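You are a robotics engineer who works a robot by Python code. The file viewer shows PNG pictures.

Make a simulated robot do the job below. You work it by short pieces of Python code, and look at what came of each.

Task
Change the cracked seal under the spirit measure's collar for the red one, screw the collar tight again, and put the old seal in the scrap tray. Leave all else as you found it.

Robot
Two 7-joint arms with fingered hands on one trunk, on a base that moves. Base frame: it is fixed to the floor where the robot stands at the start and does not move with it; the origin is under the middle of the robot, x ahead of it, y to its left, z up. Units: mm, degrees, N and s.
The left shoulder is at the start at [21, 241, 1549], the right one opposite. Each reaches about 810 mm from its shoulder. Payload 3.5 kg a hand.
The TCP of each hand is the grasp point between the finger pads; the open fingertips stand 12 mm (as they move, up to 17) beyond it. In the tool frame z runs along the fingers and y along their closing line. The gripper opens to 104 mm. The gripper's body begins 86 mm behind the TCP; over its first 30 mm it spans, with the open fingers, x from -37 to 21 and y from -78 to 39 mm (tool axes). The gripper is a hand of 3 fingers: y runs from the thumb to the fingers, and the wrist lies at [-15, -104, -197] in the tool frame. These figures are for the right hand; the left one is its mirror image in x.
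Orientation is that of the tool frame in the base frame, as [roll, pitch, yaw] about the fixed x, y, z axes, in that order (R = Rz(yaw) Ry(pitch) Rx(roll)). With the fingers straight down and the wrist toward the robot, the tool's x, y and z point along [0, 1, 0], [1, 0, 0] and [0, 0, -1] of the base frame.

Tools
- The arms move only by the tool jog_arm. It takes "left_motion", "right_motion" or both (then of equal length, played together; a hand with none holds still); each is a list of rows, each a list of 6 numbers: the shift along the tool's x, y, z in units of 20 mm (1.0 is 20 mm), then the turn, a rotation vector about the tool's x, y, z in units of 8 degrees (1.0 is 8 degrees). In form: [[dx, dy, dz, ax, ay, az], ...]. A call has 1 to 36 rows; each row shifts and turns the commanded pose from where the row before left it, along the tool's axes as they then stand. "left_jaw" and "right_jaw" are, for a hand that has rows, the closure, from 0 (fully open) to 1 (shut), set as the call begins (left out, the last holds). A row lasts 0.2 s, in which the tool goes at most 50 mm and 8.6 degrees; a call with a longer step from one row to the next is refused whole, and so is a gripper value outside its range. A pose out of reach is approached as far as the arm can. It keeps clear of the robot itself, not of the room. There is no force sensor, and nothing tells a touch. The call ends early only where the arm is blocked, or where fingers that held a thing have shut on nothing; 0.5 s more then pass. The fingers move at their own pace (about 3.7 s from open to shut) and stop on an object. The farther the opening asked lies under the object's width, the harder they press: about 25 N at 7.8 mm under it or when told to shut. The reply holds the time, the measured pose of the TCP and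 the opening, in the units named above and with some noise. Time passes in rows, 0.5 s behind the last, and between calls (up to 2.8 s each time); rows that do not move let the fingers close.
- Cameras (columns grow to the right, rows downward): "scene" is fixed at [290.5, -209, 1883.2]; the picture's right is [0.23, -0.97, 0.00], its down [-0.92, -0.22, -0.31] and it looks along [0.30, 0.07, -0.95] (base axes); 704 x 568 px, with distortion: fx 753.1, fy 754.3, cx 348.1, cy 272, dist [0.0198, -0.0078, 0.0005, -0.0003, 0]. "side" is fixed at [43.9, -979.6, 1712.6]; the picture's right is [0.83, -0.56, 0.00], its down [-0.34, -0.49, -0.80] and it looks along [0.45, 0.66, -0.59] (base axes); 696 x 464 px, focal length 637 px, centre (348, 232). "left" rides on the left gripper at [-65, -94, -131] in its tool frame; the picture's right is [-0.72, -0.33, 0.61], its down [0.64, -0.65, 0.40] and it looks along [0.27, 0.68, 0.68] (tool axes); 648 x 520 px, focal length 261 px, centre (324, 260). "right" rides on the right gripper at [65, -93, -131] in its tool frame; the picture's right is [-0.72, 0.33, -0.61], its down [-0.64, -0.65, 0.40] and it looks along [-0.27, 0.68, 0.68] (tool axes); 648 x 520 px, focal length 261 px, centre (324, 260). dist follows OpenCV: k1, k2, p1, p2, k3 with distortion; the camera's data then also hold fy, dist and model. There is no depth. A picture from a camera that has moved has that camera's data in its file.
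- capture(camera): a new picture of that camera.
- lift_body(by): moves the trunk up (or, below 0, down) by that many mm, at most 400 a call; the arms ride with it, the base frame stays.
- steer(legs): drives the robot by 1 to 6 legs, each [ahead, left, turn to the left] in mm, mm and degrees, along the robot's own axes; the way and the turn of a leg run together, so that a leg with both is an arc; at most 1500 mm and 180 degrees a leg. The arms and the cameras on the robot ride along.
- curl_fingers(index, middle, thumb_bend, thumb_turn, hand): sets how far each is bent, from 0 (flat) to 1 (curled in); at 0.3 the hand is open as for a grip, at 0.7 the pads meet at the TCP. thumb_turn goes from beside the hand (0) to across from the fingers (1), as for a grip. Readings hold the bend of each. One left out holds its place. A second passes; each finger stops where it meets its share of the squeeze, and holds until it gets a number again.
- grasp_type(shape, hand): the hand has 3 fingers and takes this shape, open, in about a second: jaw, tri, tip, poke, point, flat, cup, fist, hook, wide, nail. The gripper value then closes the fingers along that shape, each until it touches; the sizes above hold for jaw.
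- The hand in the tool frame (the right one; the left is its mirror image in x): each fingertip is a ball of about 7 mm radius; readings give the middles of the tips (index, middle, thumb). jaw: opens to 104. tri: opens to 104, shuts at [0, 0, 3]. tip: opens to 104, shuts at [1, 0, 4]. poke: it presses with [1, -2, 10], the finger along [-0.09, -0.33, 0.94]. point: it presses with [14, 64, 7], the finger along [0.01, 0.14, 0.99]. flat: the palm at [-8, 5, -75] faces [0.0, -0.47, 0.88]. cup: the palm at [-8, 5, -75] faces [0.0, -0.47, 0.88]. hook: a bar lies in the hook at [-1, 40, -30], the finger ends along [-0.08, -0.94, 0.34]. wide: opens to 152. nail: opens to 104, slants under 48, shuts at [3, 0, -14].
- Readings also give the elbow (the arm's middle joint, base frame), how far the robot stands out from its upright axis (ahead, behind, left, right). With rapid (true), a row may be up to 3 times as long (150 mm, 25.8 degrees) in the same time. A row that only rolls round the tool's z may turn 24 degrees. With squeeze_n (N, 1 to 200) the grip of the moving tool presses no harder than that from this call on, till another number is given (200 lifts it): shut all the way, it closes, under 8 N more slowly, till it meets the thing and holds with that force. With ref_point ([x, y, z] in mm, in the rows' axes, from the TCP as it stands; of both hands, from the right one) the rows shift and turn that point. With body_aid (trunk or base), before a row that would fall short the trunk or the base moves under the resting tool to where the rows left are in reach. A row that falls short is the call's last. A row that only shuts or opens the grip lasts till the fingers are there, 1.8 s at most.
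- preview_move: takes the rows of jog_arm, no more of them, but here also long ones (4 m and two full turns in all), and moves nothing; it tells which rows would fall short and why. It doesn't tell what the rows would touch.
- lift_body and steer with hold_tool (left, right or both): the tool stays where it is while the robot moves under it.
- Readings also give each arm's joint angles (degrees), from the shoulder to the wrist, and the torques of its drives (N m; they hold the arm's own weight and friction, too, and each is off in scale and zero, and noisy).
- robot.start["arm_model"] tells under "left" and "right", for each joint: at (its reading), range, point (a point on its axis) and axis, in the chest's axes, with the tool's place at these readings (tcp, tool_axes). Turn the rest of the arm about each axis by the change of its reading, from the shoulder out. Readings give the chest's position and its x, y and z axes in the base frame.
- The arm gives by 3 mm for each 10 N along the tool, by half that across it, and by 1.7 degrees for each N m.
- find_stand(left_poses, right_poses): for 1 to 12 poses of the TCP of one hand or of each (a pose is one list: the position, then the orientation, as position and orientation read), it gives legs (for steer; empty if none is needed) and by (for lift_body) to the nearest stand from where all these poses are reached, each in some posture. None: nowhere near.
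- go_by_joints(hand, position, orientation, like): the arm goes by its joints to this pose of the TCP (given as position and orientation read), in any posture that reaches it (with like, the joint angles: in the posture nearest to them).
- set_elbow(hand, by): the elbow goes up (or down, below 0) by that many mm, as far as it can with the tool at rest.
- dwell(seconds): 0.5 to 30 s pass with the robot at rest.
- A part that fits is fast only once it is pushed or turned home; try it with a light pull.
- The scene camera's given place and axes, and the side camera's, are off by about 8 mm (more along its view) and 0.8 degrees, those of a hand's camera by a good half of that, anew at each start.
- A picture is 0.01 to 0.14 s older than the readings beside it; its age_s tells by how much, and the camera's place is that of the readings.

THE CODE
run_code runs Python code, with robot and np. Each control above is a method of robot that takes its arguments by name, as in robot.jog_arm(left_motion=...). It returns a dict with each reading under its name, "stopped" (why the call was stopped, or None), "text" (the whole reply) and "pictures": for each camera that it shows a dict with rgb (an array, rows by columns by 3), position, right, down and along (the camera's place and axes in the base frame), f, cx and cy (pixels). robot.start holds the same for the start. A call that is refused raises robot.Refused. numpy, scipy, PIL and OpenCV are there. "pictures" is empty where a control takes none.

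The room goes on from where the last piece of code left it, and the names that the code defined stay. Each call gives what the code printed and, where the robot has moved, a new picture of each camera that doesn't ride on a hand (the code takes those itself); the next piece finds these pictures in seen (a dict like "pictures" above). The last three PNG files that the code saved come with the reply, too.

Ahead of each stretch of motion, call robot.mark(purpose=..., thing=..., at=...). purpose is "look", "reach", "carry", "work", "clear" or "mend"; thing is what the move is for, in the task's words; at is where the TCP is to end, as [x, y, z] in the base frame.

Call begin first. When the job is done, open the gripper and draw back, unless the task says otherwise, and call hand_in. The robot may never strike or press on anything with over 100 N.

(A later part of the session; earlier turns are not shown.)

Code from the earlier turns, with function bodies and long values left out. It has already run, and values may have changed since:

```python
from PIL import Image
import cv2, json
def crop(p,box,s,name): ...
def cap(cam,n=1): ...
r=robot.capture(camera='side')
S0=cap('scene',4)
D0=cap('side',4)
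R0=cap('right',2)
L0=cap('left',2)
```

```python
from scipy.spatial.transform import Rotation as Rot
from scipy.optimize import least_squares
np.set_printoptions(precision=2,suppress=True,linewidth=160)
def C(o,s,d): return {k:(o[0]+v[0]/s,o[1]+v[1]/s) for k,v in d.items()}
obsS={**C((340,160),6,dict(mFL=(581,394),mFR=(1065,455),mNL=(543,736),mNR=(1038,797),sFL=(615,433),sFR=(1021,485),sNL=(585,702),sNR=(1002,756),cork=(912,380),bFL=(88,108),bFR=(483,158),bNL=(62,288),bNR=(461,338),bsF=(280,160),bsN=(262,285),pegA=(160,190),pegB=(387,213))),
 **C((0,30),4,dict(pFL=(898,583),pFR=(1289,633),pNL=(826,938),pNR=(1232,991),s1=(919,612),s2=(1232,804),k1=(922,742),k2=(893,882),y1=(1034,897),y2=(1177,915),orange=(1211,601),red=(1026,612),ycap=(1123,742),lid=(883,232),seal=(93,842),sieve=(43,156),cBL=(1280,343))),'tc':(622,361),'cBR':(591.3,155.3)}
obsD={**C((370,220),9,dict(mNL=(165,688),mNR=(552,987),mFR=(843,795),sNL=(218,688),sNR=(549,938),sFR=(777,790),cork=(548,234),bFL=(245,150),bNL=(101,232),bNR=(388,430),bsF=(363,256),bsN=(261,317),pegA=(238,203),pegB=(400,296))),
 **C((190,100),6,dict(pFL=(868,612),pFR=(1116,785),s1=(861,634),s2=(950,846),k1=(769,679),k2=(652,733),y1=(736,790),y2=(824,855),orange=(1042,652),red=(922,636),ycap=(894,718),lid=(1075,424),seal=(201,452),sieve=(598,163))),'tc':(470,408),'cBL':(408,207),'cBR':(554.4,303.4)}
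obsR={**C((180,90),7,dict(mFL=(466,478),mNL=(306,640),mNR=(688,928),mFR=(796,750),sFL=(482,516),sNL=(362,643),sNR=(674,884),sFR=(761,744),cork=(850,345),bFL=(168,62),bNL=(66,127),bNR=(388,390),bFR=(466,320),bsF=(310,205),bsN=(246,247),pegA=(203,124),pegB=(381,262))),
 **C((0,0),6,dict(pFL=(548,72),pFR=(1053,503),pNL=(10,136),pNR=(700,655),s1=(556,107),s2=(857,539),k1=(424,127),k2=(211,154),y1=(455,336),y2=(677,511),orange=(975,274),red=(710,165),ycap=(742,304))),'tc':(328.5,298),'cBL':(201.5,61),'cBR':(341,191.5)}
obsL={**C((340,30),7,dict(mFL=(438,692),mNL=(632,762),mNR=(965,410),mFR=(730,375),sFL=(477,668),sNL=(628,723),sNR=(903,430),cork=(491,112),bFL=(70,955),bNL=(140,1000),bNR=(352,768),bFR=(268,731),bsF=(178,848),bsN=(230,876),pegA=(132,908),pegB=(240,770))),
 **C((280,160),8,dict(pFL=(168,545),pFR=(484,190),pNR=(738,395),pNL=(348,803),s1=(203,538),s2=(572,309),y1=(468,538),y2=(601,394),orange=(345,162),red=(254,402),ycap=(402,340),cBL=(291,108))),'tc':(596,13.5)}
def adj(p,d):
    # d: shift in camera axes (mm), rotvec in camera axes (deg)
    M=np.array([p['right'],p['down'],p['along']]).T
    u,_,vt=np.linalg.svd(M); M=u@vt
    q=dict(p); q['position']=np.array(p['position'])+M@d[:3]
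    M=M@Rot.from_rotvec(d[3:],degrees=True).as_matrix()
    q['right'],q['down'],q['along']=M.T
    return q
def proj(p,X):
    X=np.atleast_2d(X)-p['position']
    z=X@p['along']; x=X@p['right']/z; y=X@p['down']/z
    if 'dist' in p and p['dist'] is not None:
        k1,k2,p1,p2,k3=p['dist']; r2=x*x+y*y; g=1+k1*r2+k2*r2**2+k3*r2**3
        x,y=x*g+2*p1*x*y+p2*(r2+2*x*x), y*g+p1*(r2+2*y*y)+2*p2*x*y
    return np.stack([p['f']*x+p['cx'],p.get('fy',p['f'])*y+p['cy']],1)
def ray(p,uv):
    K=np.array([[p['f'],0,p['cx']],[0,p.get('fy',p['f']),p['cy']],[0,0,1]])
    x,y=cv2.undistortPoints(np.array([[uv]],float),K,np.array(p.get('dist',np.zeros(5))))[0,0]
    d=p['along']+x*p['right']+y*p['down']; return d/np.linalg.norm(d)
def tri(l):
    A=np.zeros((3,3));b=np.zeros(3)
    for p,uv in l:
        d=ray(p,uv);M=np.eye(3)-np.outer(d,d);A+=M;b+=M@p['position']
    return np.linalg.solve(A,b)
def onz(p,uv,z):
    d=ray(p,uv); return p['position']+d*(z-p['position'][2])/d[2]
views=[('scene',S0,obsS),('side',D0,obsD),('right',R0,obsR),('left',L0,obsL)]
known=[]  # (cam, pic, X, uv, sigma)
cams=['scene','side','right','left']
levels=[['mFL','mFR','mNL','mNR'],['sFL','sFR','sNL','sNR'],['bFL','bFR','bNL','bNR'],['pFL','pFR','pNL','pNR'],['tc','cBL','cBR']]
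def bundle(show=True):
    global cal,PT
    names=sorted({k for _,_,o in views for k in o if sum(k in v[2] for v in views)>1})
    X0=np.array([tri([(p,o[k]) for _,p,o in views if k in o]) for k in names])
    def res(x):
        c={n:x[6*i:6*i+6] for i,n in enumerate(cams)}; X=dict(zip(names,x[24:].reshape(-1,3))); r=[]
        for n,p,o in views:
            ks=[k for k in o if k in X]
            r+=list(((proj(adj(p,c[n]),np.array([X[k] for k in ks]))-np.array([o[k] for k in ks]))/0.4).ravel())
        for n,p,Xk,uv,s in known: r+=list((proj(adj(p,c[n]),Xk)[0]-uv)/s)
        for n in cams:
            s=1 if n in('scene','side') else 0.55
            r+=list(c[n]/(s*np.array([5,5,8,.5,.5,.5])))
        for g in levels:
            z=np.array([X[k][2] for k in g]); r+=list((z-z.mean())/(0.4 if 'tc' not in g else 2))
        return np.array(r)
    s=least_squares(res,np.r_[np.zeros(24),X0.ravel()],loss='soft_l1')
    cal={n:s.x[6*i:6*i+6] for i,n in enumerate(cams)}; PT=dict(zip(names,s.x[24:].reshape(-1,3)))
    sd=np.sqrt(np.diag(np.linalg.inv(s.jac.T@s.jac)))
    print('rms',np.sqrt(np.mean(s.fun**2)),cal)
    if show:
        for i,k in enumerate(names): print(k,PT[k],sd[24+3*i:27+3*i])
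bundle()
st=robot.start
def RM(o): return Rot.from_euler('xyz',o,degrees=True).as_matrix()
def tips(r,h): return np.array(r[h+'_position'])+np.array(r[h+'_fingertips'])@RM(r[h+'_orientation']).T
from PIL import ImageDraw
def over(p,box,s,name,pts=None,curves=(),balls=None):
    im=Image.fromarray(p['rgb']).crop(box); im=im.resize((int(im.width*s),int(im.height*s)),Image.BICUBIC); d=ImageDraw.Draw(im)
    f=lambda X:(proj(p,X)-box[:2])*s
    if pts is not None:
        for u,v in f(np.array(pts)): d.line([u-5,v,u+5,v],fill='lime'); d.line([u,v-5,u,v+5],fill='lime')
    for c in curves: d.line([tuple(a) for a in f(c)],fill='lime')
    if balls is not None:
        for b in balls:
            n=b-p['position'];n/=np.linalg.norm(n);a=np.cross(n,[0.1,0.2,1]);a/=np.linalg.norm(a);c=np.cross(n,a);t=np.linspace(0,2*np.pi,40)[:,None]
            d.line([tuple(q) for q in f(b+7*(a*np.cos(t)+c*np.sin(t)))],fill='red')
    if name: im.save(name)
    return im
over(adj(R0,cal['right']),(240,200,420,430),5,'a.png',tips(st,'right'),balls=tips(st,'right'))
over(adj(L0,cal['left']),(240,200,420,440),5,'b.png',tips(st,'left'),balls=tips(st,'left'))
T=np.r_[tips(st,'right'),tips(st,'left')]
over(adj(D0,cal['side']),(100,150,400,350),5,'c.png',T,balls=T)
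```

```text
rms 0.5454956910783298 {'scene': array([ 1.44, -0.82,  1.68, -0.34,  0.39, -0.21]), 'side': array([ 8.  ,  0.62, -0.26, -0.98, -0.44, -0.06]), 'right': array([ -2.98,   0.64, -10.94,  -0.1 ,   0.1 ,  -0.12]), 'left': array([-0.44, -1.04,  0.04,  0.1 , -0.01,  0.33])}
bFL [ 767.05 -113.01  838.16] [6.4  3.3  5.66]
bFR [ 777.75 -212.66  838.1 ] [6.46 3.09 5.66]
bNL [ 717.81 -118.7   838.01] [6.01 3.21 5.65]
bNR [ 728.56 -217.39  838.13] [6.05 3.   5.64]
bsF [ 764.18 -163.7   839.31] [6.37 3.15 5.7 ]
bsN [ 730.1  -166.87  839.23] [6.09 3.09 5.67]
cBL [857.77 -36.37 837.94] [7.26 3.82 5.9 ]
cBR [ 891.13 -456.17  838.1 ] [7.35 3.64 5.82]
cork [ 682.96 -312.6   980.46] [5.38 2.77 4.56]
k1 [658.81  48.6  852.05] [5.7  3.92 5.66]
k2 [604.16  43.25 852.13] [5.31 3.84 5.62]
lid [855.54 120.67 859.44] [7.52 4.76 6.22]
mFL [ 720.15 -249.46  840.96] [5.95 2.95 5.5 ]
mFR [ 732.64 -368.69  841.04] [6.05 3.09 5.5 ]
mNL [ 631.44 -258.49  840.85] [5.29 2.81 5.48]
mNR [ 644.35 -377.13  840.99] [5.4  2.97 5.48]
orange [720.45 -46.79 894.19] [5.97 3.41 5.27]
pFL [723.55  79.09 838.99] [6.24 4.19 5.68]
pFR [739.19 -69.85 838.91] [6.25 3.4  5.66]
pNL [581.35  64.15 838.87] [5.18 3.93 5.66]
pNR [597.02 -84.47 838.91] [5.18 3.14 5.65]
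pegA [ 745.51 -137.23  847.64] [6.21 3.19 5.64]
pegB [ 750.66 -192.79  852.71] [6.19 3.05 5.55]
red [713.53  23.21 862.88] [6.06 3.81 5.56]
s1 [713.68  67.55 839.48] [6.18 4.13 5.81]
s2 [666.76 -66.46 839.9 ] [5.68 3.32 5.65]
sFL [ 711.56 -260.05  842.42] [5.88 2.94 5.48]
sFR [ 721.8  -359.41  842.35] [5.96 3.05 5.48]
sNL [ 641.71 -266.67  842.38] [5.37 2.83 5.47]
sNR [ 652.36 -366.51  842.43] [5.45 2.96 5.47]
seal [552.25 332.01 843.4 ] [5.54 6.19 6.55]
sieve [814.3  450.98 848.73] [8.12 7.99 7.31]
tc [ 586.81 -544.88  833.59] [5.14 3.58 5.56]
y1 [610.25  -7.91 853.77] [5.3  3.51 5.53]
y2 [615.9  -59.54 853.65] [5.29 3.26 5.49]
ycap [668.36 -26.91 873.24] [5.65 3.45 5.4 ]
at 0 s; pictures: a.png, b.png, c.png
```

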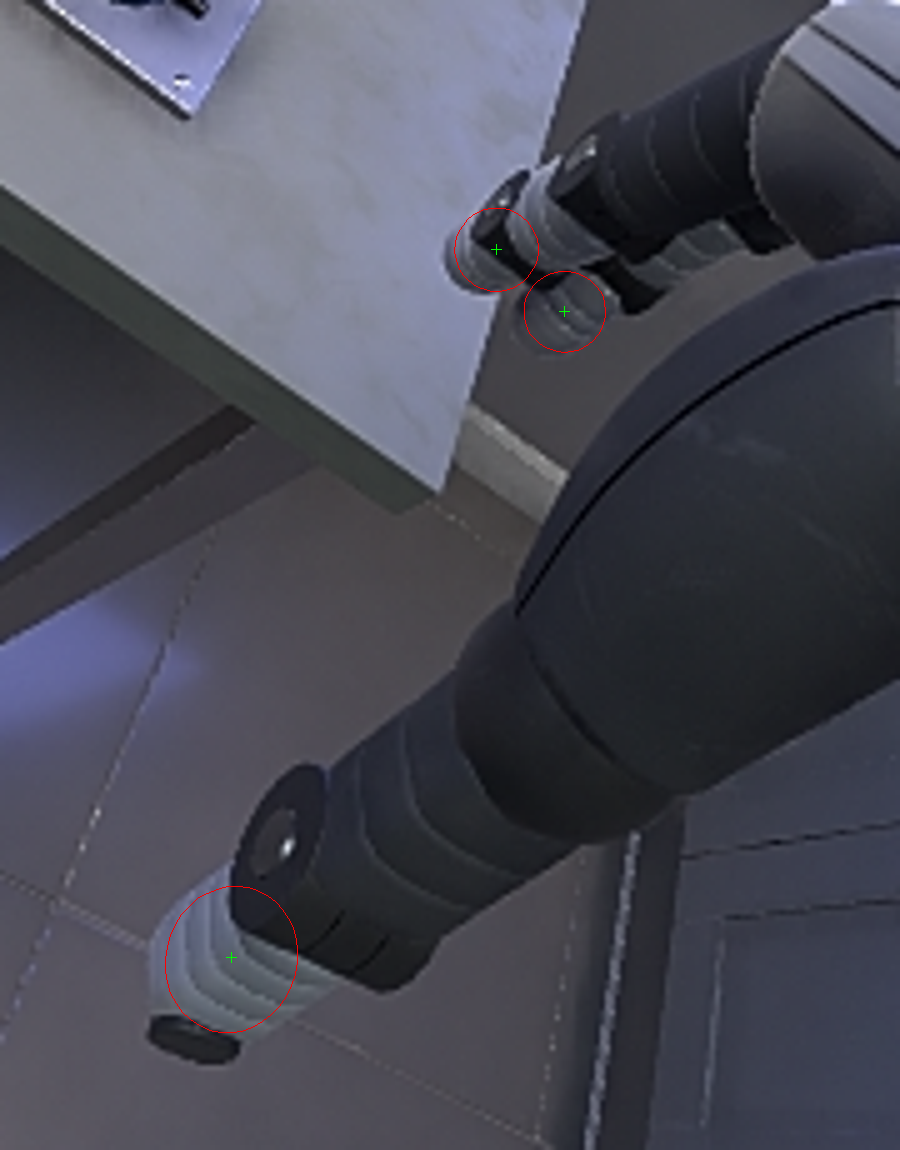

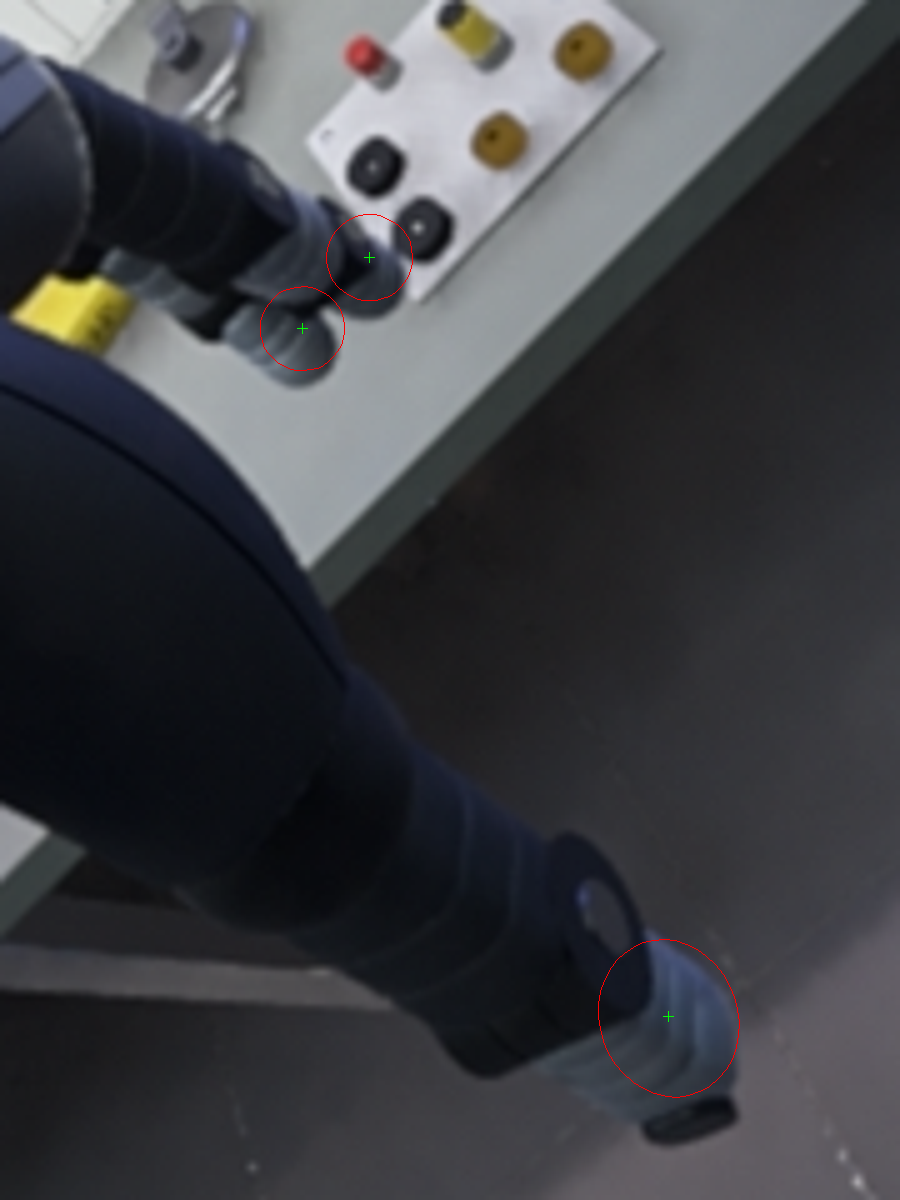

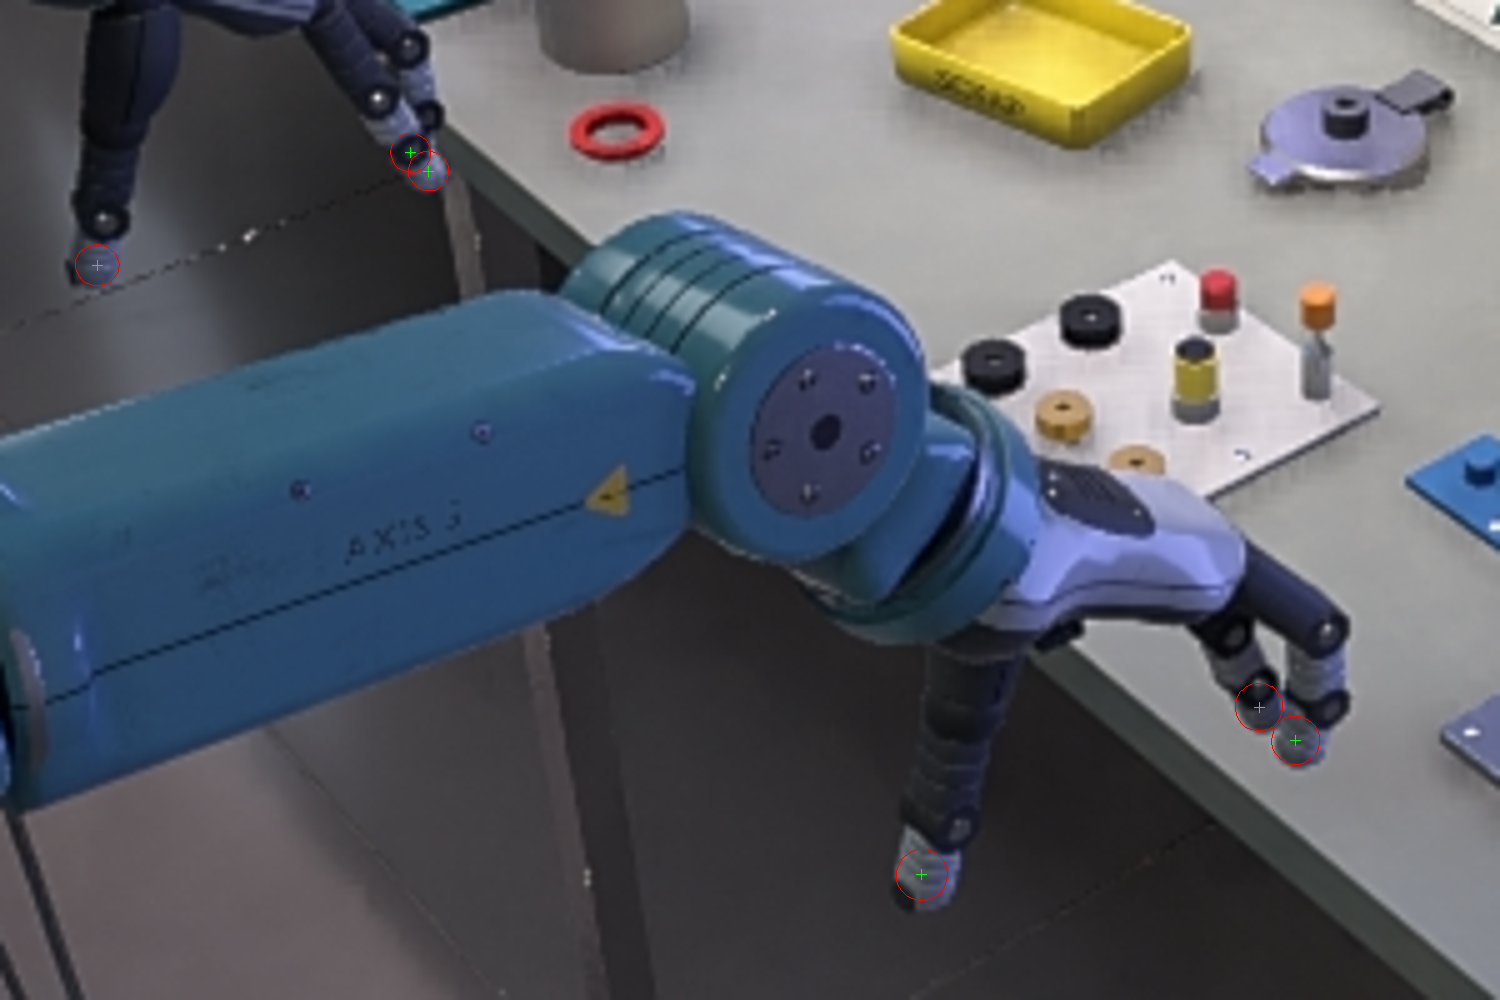

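```python
Sa,Da,Ra,La=[adj(p,cal[n]) for n,p,_ in views[:4]]
def circ(c,r,z=None,n=60):
    t=np.linspace(0,2*np.pi,n); return np.c_[c[0]+r*np.cos(t),c[1]+r*np.sin(t),np.full(n,c[2] if z is None else z)]
def fitcirc(obs,x0,fix=None):
    # obs: list of (pic, [uv]); horizontal circle x,y,z,r
    def res(x):
        r=[]
        for p,uvs in obs:
            q=proj(p,circ(x[:3],x[3],n=721)); ctr=q.mean(0)
            for uv in uvs:
                i=np.argmin(np.linalg.norm(q[:-1]-uv,axis=1)); t=q[i+1]-q[i]; t/=np.linalg.norm(t); d=uv-q[i]
                r.append(t[0]*d[1]-t[1]*d[0])
        if fix: r+=[10*(x[i]-v) for i,v in fix.items()]
        return r
    s=least_squares(res,x0,diff_step=1e-5); return s.x,np.sqrt(np.mean(s.fun**2))
def U(o,s,l): return [np.array(o)+np.array(v)/s for v in l]
print('plate ctr',np.mean([PT[k] for k in levels[0]],0))
print('collar top',fitcirc([(Sa,U((340,160),6,[(756,420),(800,338),(870,311),(1015,430),(885,543),(790,505),(980,508)])),(Da,U((370,220),9,[(403,350),(674,350),(540,432),(450,410),(630,410),(440,287)])),(La,U((340,30),7,[(430,285),(460,312),(560,278),(645,160),(620,120)])),(Ra,U((180,90),7,[(700,342),(688,385),(740,470),(830,525),(880,490)]))],[683,-313,950,28]))
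print('collar bot',fitcirc([(Sa,U((340,160),6,[(880,574),(800,548),(950,553)])),(Da,U((370,220),9,[(540,492),(450,470),(630,465)])),(La,U((340,30),7,[(490,370),(570,338),(650,265)])),(Ra,U((180,90),7,[(650,460),(705,530),(800,574)]))],[683,-313,935,28],fix={0:682.7,1:-312.8}))
print('seal top outer',fitcirc([(Sa,U((0,30),4,[(27,848),(98,782),(158,835),(88,900),(48,800),(140,880)])),(Da,U((190,100),6,[(144,453),(258,451),(200,423),(200,481)]))],[552,332,843,24]))
print('seal top inner',fitcirc([(Sa,U((0,30),4,[(49,845),(96,803),(137,838),(90,882)]))],[552,332,843,15],fix={2:843.4}))
print('tray',[tri([(Sa,U((0,30),4,[a])[0]),(Da,U((190,100),6,[b])[0])]) for a,b in [((282,260),(672,254)),((606,232),(887,337)),((616,450),(752,428)),((282,478),(531,338))]])
print('cyl top',onz(Da,U((190,100),6,[(195,335)])[0],835))
print('cyl bottom',fitcirc([(Da,U((190,100),6,[(105,345),(130,373),(195,387),(260,370),(287,335)]))],[600,450,835,38],fix={2:835}))
crop(S0,(475,25,560,105),12,'a.png'); crop(R0,(300,80,400,160),11,'b.png'); crop(S0,(550,30,630,105),12,'c.png')
```

```text
plate ctr [ 682.14 -313.44  840.96]
collar top (array([ 683.05, -312.48,  952.  ,   27.77]), np.float64(0.49636627573776076))
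collar bot (array([ 682.7 , -312.79,  935.19,   27.96]), np.float64(0.41742455683548285))
seal top outer (array([552.66, 332.35, 843.29,  23.54]), np.float64(0.284633985413941))
seal top inner (array([552.02, 331.99, 843.4 ,  15.56]), np.float64(0.13038614618743388))
tray [array([788.7 , 339.42, 859.7 ]), array([829.16, 223.54, 860.18]), array([740.13, 190.07, 862.61]), array([699.49, 306.62, 862.41])]
cyl top [597.24 435.5  835.  ]
cyl bottom (array([596.61, 431.61, 835.  ,  40.18]), np.float64(0.2737607491569641))
at 0 s; pictures: a.png, b.png, c.png
```

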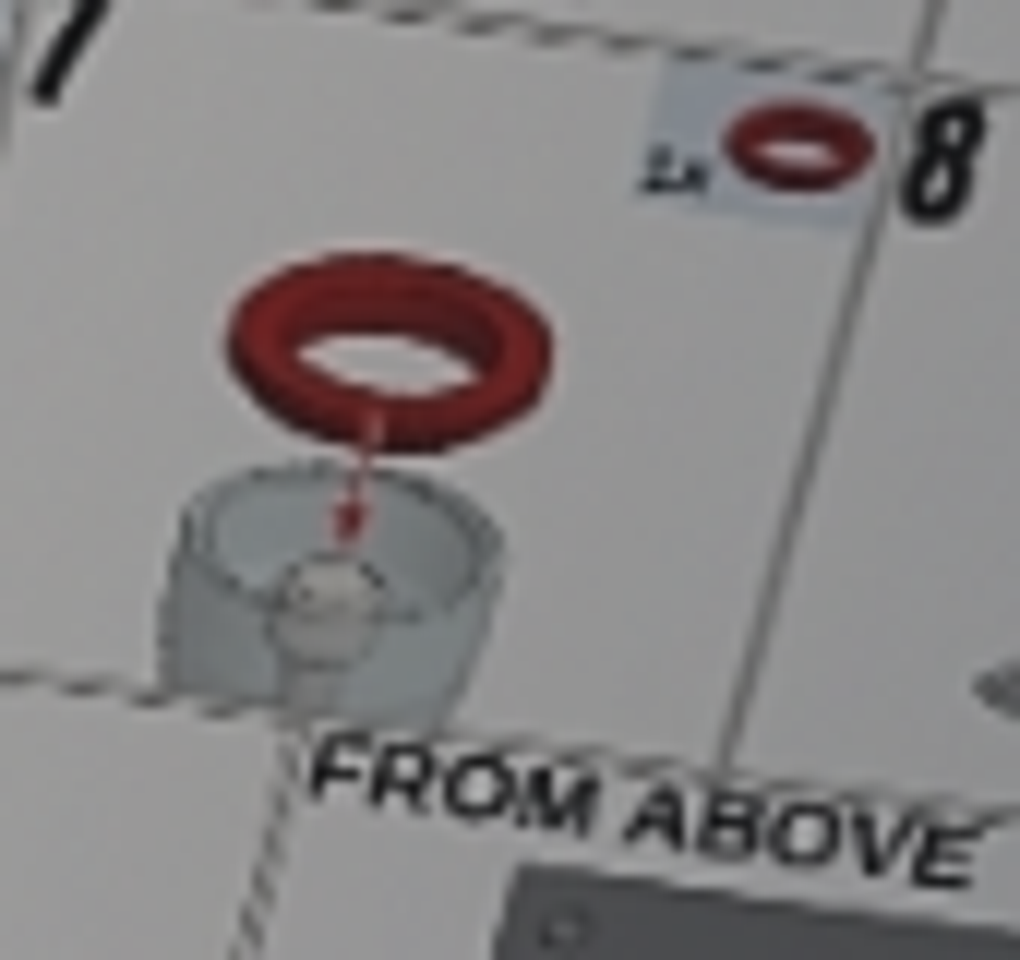

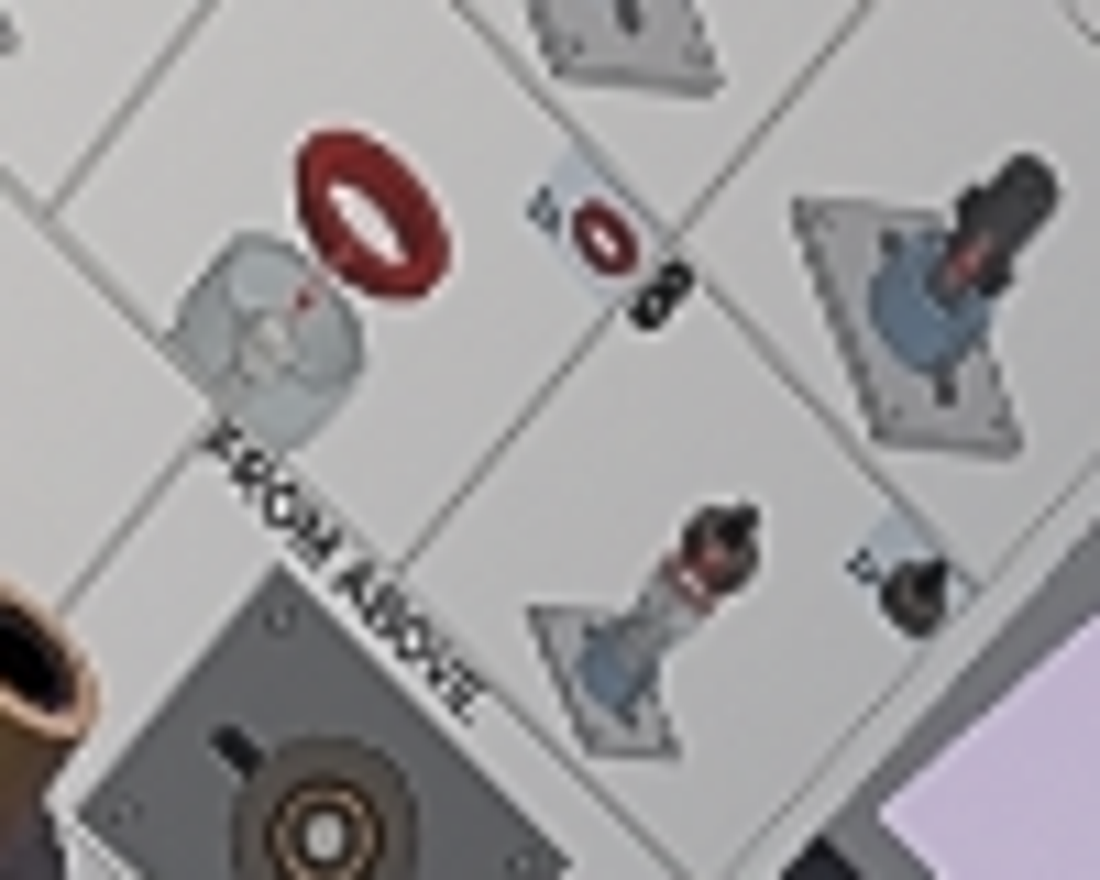

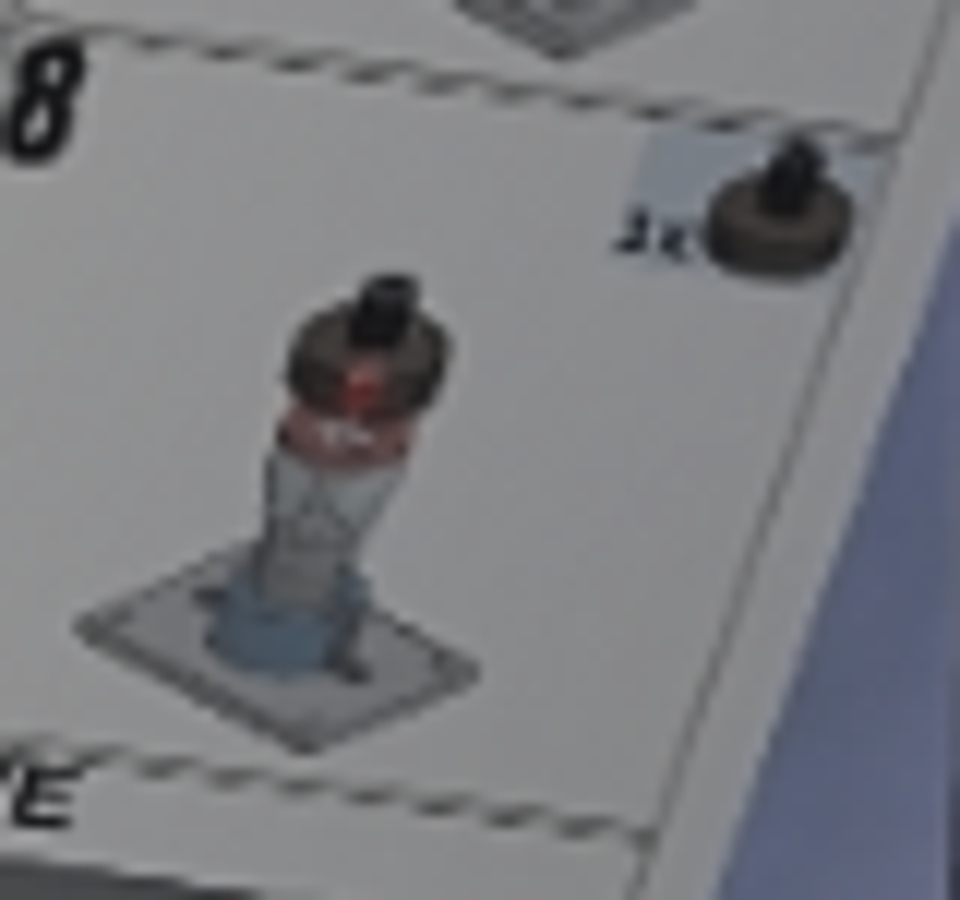

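```python
AM=robot.start['arm_model']
def fk(h,q,full=False):
    m=AM[h]; R=np.eye(3); t=np.zeros(3); pts=[]; axs=[]
    for i in range(7):
        a=np.array(m['axis'][i]); a=a/np.linalg.norm(a); p=np.array(m['point'][i])
        pts.append(R@p+t); axs.append(R@a)
        Ri=cv2.Rodrigues(a*np.radians(q[i]-m['at'][i]))[0]
        t=t+R@(p-Ri@p); R=R@Ri
    P_=R@np.array(m['tcp'])+t; Rt=R@np.array(m['tool_axes']).T
    return (P_,Rt,np.array(pts),np.array(axs)) if full else (P_,Rt)
def ik(h,p,R,q0,it=60,marg=4):
    rg=np.array(AM[h]['range']); q=np.array(q0,float); mid=rg.mean(1); half=(rg[:,1]-rg[:,0])/2
    for k in range(it):
        P_,Rt,pts,axs=fk(h,q,True)
        e=np.r_[p-P_,200*Rot.from_matrix(R@Rt.T).as_rotvec()]
        J=np.r_[np.cross(axs,P_-pts).T,200*axs.T]
        Ji=J.T@np.linalg.inv(J@J.T+100*np.eye(6))
        g=-((q-mid)/half)**5*(0.1 if k<it-15 else 0)
        dq=np.degrees(Ji@e+(np.eye(7)-Ji@J)@g); dq*=min(1,10/ (np.abs(dq).max()+1e-9))
        q=np.clip(q+dq,rg[:,0]+marg,rg[:,1]-marg)
    return q,np.linalg.norm(e)
def Rd(psi): return RM([180,0,90+psi])   # fingers down, thumb->fingers heading psi
M=np.array([682.8,-312.8,946.])
def yawrange(h,chest,hd,target):
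    Rc=RM([0,0,hd]); p=Rc.T@(target-np.array(chest)); out=[]
    s=np.array([20,240 if h=='left' else -240]); p0=round(np.degrees(np.arctan2(*(p[:2]-s)[::-1]))/10)*10
    q0,e=ik(h,p,Rd(p0),[10,40,0,90,0,-40,0],120)
    if e>2: return None
    for sg in(-1,1):
        q=q0;ps=p0
        while abs(ps-p0)<260:
            q,e=ik(h,p,Rd(ps+sg*10),q,30)
            if e>2: break
            ps+=sg*10
        out.append(ps+hd)
    return out
for ch,hd in [((230,-130,1400),0),((230,-130,1330),0),((230,-130,1280),0),((250,-100,1330),-10),((250,-50,1330),-20),((260,-150,1330),6)]:
    print(ch,hd,'R',yawrange('right',ch,hd,M),'L',yawrange('left',ch,hd,M),'tray',yawrange('left',ch,hd,np.array([764,265,850.])),'seal',yawrange('left',ch,hd,np.array([552,332,845.])))
r=robot.find_stand(left_poses=[[683,-313,946,180,0,40],[764,265,852,180,0,100],[552,332,846,180,0,90]],right_poses=[[683,-313,946,180,0,90+a] for a in(-40,0,60,120)])
print(r['text'])
```

```text
(230, -130, 1400) 0 R [-140, 140] L [-60, -40] tray [-10, 60] seal [-90, 180]
(230, -130, 1330) 0 R [-90, 200] L [-80, -20] tray [-40, 90] seal [-160, 230]
(230, -130, 1280) 0 R [-40, 200] L [-90, -10] tray [-50, 100] seal [-180, 240]
(250, -100, 1330) -10 R [-90, 150] L [-110, 0] tray [-80, 130] seal [-190, 260]
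(250, -50, 1330) -20 R [-100, 100] L [-110, 0] tray [-120, 160] seal [-220, 280]
(260, -150, 1330) 6 R [-84, 226] L [-84, -24] tray [-34, 96] seal [-154, 226]
legs: [[225.0, -150.0, 0.0]]
by: -400.0
at 0 s; pictures: scene, side
```

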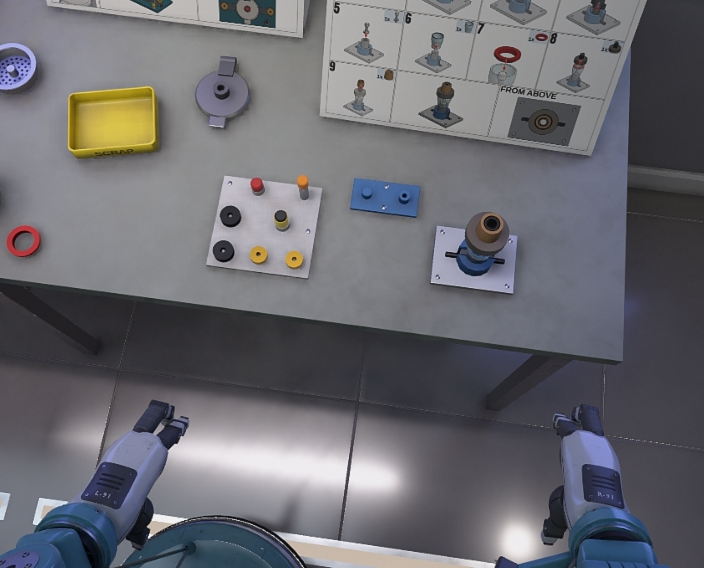

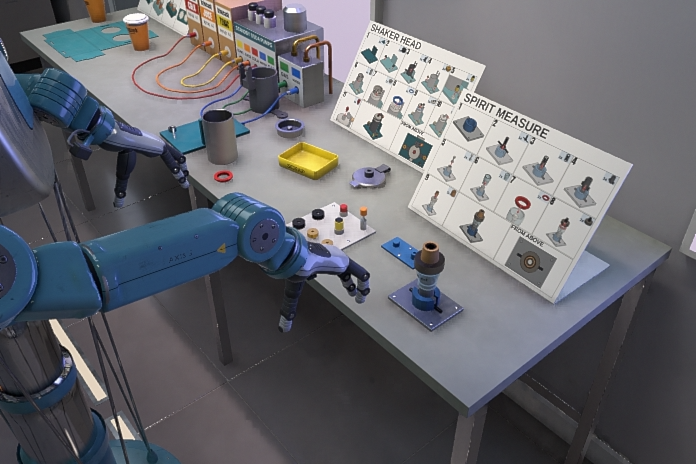

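```python
for ch,hd in [((260,-130,1380),0),((260,-130,1350),0),((260,-150,1360),0),((275,-140,1370),0)]:
    print(ch,hd,'R',yawrange('right',ch,hd,M),'L',yawrange('left',ch,hd,M),'tray',yawrange('left',ch,hd,np.array([764,265,850.])),'seal',yawrange('left',ch,hd,np.array([552,332,845.])))
ch=np.array([260,-140,1365.]); q0,_=ik('right',M-ch,Rd(0),AM['right']['at'],120)
for sg in(-1,1):
    q=q0
    for ps in range(0,220,10):
        q,e=ik('right',M-ch,Rd(sg*ps),q,40)
        if ps%20==0: print(sg*ps,q.round(),round(e,1),(fk('right',q,True)[2][3]+ch).round())
print(ik('left',np.array([283,-25,1093-1365.]),Rd(0),AM['left']['at']))
r=robot.capture(camera='right'); print(r.keys())
print('chart top',tri([(Da,(633,164.5)),(Ra,(428,96))]),tri([(Da,(463,89)),(La,(230,89))]))
```

```text
(260, -130, 1380) 0 R [-100, 200] L [-80, -20] tray [-40, 90] seal [-160, 220]
(260, -130, 1350) 0 R [-90, 210] L [-90, -20] tray [-50, 100] seal [-170, 230]
(260, -150, 1360) 0 R [-90, 210] L [-100, -10] tray [-40, 100] seal [-150, 230]
(275, -140, 1370) 0 R [-90, 210] L [-100, -10] tray [-50, 100] seal [-160, 230]
0 [ 11.  24. -32. 111.   4. -76.  38.] 0.0 [ 356. -490. 1093.]
-20 [ 10.  16. -32. 109. -11. -87.  53.] 0.0 [ 356. -447. 1079.]
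-40 [ 10.   4. -27. 104. -26. -95.  62.] 0.0 [ 356. -387. 1072.]
-60 [  11.   -7.  -22.   96.  -40. -100.   72.] 0.0 [ 365. -332. 1078.]
-80 [  16.  -15.  -16.   86.  -48. -107.   86.] 0.0 [ 388. -297. 1094.]
-100 [  23.  -19.   -8.   76.  -53. -111.  101.] 12.4 [ 416. -279. 1114.]
-120 [  30.  -19.    3.   65.  -55. -111.  117.] 60.4 [ 449. -284. 1133.]
-140 [  38.  -19.   18.   57.  -58. -111.  133.] 95.9 [ 481. -291. 1156.]
-160 [  46.  -19.   37.   51.  -63. -111.  149.] 116.0 [ 506. -299. 1181.]
-180 [  54.  -19.   57.   50.  -68. -111.  164.] 118.1 [ 526. -305. 1205.]
-200 [  69.  -19.   96.   53.  -88. -103.  168.] 101.8 [ 554. -309. 1256.]
0 [ 11.  24. -32. 111.   4. -76.  38.] 0.0 [ 356. -490. 1093.]
20 [ 15.  34. -37. 110.  23. -65.  24.] 0.0 [ 371. -535. 1121.]
40 [ 23.  41. -44. 105.  43. -56.   3.] 0.0 [ 392. -564. 1151.]
60 [ 31.  43. -50.  97.  65. -54. -26.] 0.0 [ 416. -571. 1172.]
80 [ 37.  41. -53.  88.  82. -61. -53.] 0.0 [ 441. -559. 1180.]
100 [ 44.  36. -56.  77.  90. -72. -76.] 0.0 [ 470. -538. 1189.]
120 [ 51.  30. -64.  66.  96. -82. -96.] 0.0 [ 501. -511. 1204.]
140 [  58.   24.  -73.   55.   99.  -90. -114.] 0.0 [ 528. -479. 1222.]
160 [  64.   18.  -83.   47.  100.  -97. -132.] 0.0 [ 547. -445. 1236.]
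180 [  67.   12.  -91.   44.   98. -101. -148.] 0.0 [ 556. -417. 1246.]
200 [  69.   10.  -98.   46.   95. -102. -161.] 0.0 [ 561. -404. 1254.]
(array([  -0.27,  -19.  ,  -53.2 ,  128.22,  -43.05, -110.13,   24.67]), np.float64(0.9226960318907446))
dict_keys(['stopped', 'text', 'taken', 'pictures'])
chart top [1040.81 -444.75 1098.48] [1006.65  -23.32 1097.13]
at 0 s; pictures: none, as the robot has not moved
```

```python
def show(r,keys=None):
    print(r['text'])
robot.mark(purpose='reach',thing="spirit measure's collar",at=[642,-559,1076])
r=robot.steer(legs=[[262,-140,0]]); print(r['stopped'],r['robot x, y, heading'],r['right_position'],r['left_position'])
if not r['stopped']:
    r=robot.lift_body(by=-180,hold_tool='right')
show(r); last=r
```

```text
None [264.4, -143.0, 0.3] [651.2, -560.5, 1074.7] [550.2, -166.0, 1093.9]
time_s: 5.0
left_position: [549.2, -162.9, 915.7]
left_orientation: [-180.0, -0.1, 90.2]
left_finger_gap: 103.4
left_shape: jaw
left_bend: [0.3, 0.3, 0.3, 0.97]
left_fingertips: [[-5.8, 58.4, 2.8], [11.4, 58.5, 4.3], [0.5, -58.7, 1.3]]
left_joint angles: [13.8, 8.4, -72.5, 108.4, -21.5, -92.3, 70.5]
left_joint torques: [5.26, -4.27, 1.77, 5.43, -0.44, 0.32, 0.02]
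left_elbow: [368.9, 115.6, 1075.6]
right_position: [649.3, -559.5, 1076.6]
right_orientation: [-180.0, 0.0, 90.3]
right_finger_gap: 103.8
right_shape: jaw
right_bend: [0.3, 0.3, 0.3, 0.97]
right_fingertips: [[5.7, 57.5, 3.2], [-11.3, 58.7, 4.0], [0.4, -59.1, 1.5]]
right_joint angles: [-19.0, 62.5, 18.6, 123.3, 51.8, -65.7, 23.4]
right_joint torques: [4.27, 9.65, 5.59, 1.99, -0.12, 0.6, -0.02]
right_elbow: [279.9, -652.8, 1233.7]
trunk travel left (down, up): [-464.0, 291.0]
robot x, y, heading: [264.4, -143.0, 0.3]
stands out: [458.0, 240.0, 321.0, 586.0]
chest position: [278.7, -140.6, 1369.6]
chest axes: [[0.9994, 0.004, -0.0341], [-0.004, 1.0, 0.0], [0.0341, 0.0001, 0.9994]]
at 5 s; pictures: scene, side
```

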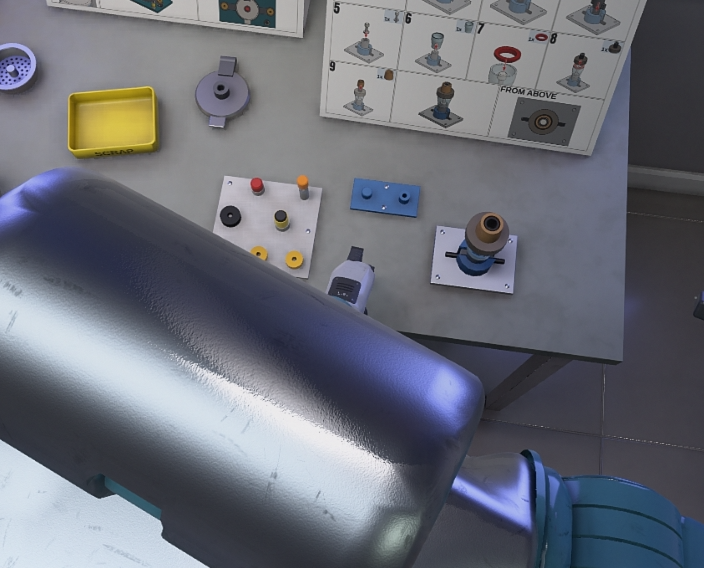

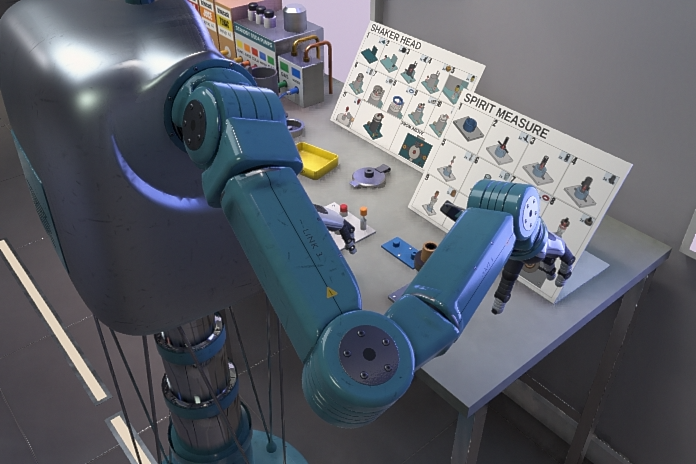

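```python
R1=cap('right',3); L1=cap('left',3); r1=last
over(adj(R1,cal['right']),(0,0,648,520),2,'a.png',list(PT.values()))
over(adj(L1,cal['left']),(0,0,648,520),2,'b.png',list(PT.values()))
def camtool(p,r,h):
    Rt=RM(r[h+'_orientation']); return Rt.T@(p['position']-np.array(r[h+'_position'])),Rt.T@np.array([p['right'],p['down'],p['along']]).T
np.set_printoptions(precision=3)
print(camtool(R1,r1,'right'),camtool(R0,st,'right'),camtool(L1,r1,'left'),camtool(L0,st,'left'),sep='\n')
for i in range(3): print(robot.capture(camera='right')['pictures']['right']['position'])
np.set_printoptions(precision=2)
```

```text
(array([  65.488,  -92.958, -130.1  ]), array([[-0.718, -0.641, -0.269],
       [ 0.327, -0.653,  0.683],
       [-0.614,  0.403,  0.679]]))
(array([  64.238,  -93.112, -128.45 ]), array([[-0.72 , -0.64 , -0.269],
       [ 0.324, -0.653,  0.685],
       [-0.614,  0.406,  0.678]]))
(array([ -66.844,  -93.835, -131.317]), array([[-0.72 ,  0.64 ,  0.268],
       [-0.327, -0.653,  0.683],
       [ 0.612,  0.405,  0.679]]))
(array([ -63.4,  -94.5, -132.3]), array([[-0.719,  0.641,  0.268],
       [-0.327, -0.652,  0.683],
       [ 0.613,  0.403,  0.679]]))
[ 556.  -494.5 1206.7]
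[ 556.  -494.5 1206.7]
[ 556.  -494.5 1206.7]
at 5 s; pictures: a.png, b.png
```

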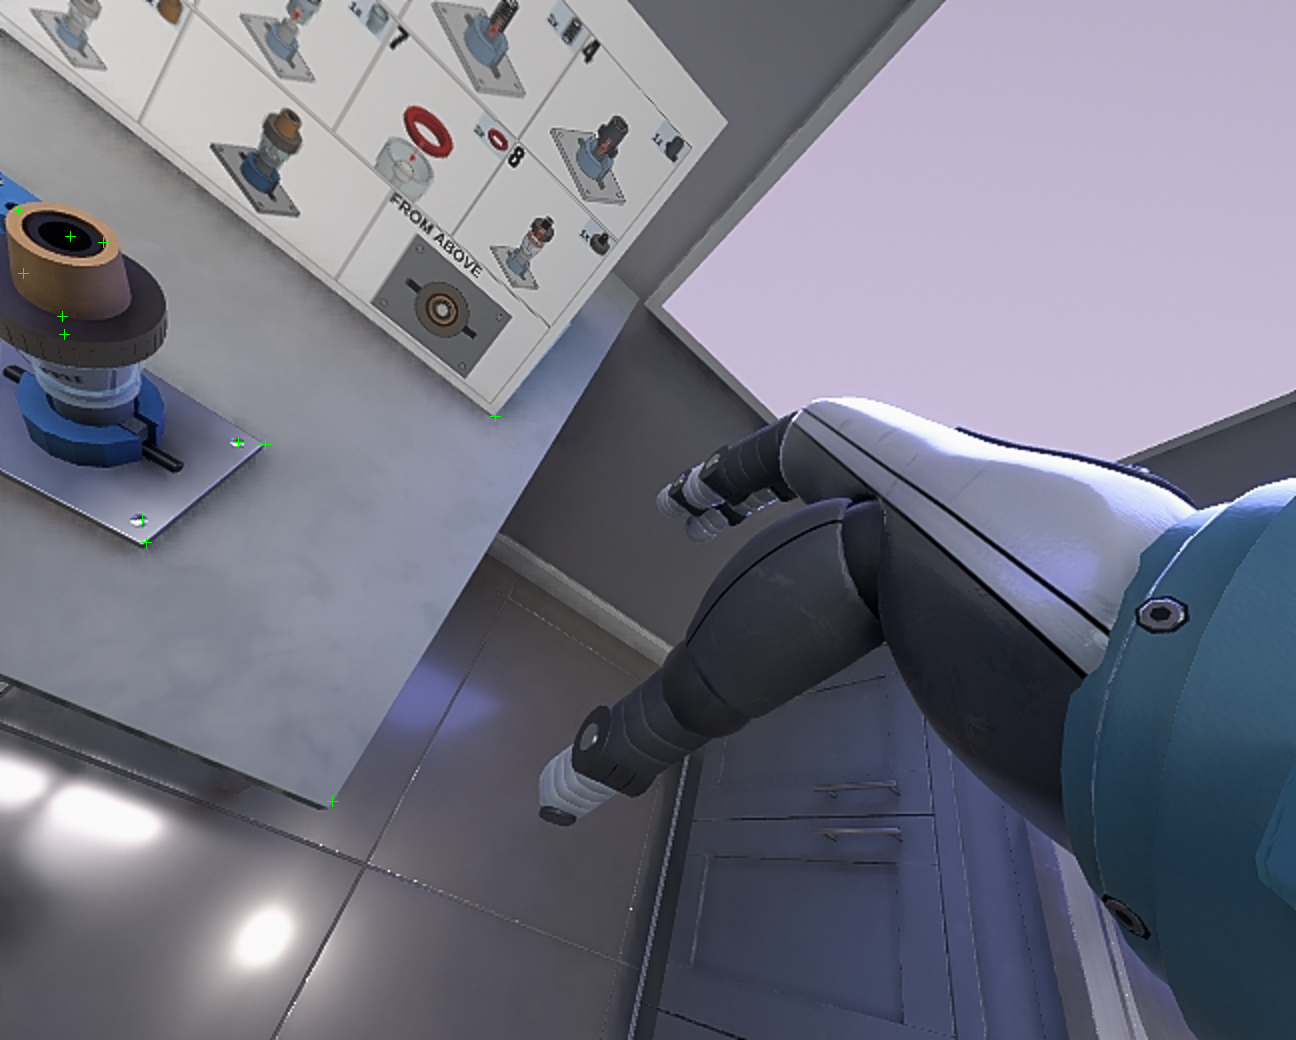

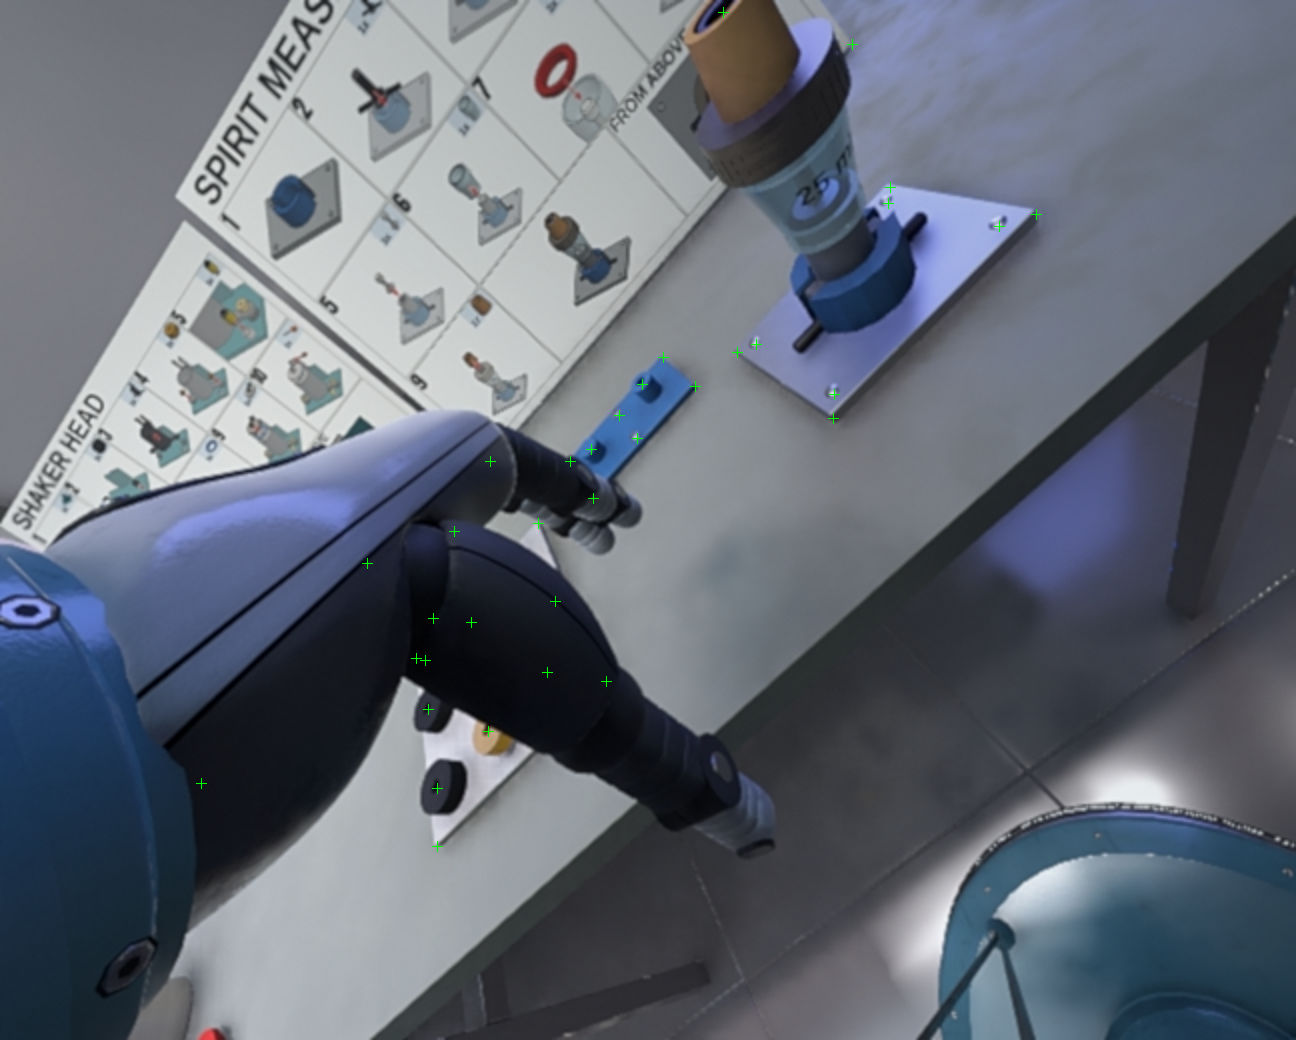

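```python
crop(R1,(0,80,160,290),6,'a.png'); crop(L1,(280,0,530,250),5,'b.png')
```

```text
at 5 s; pictures: a.png, b.png
```

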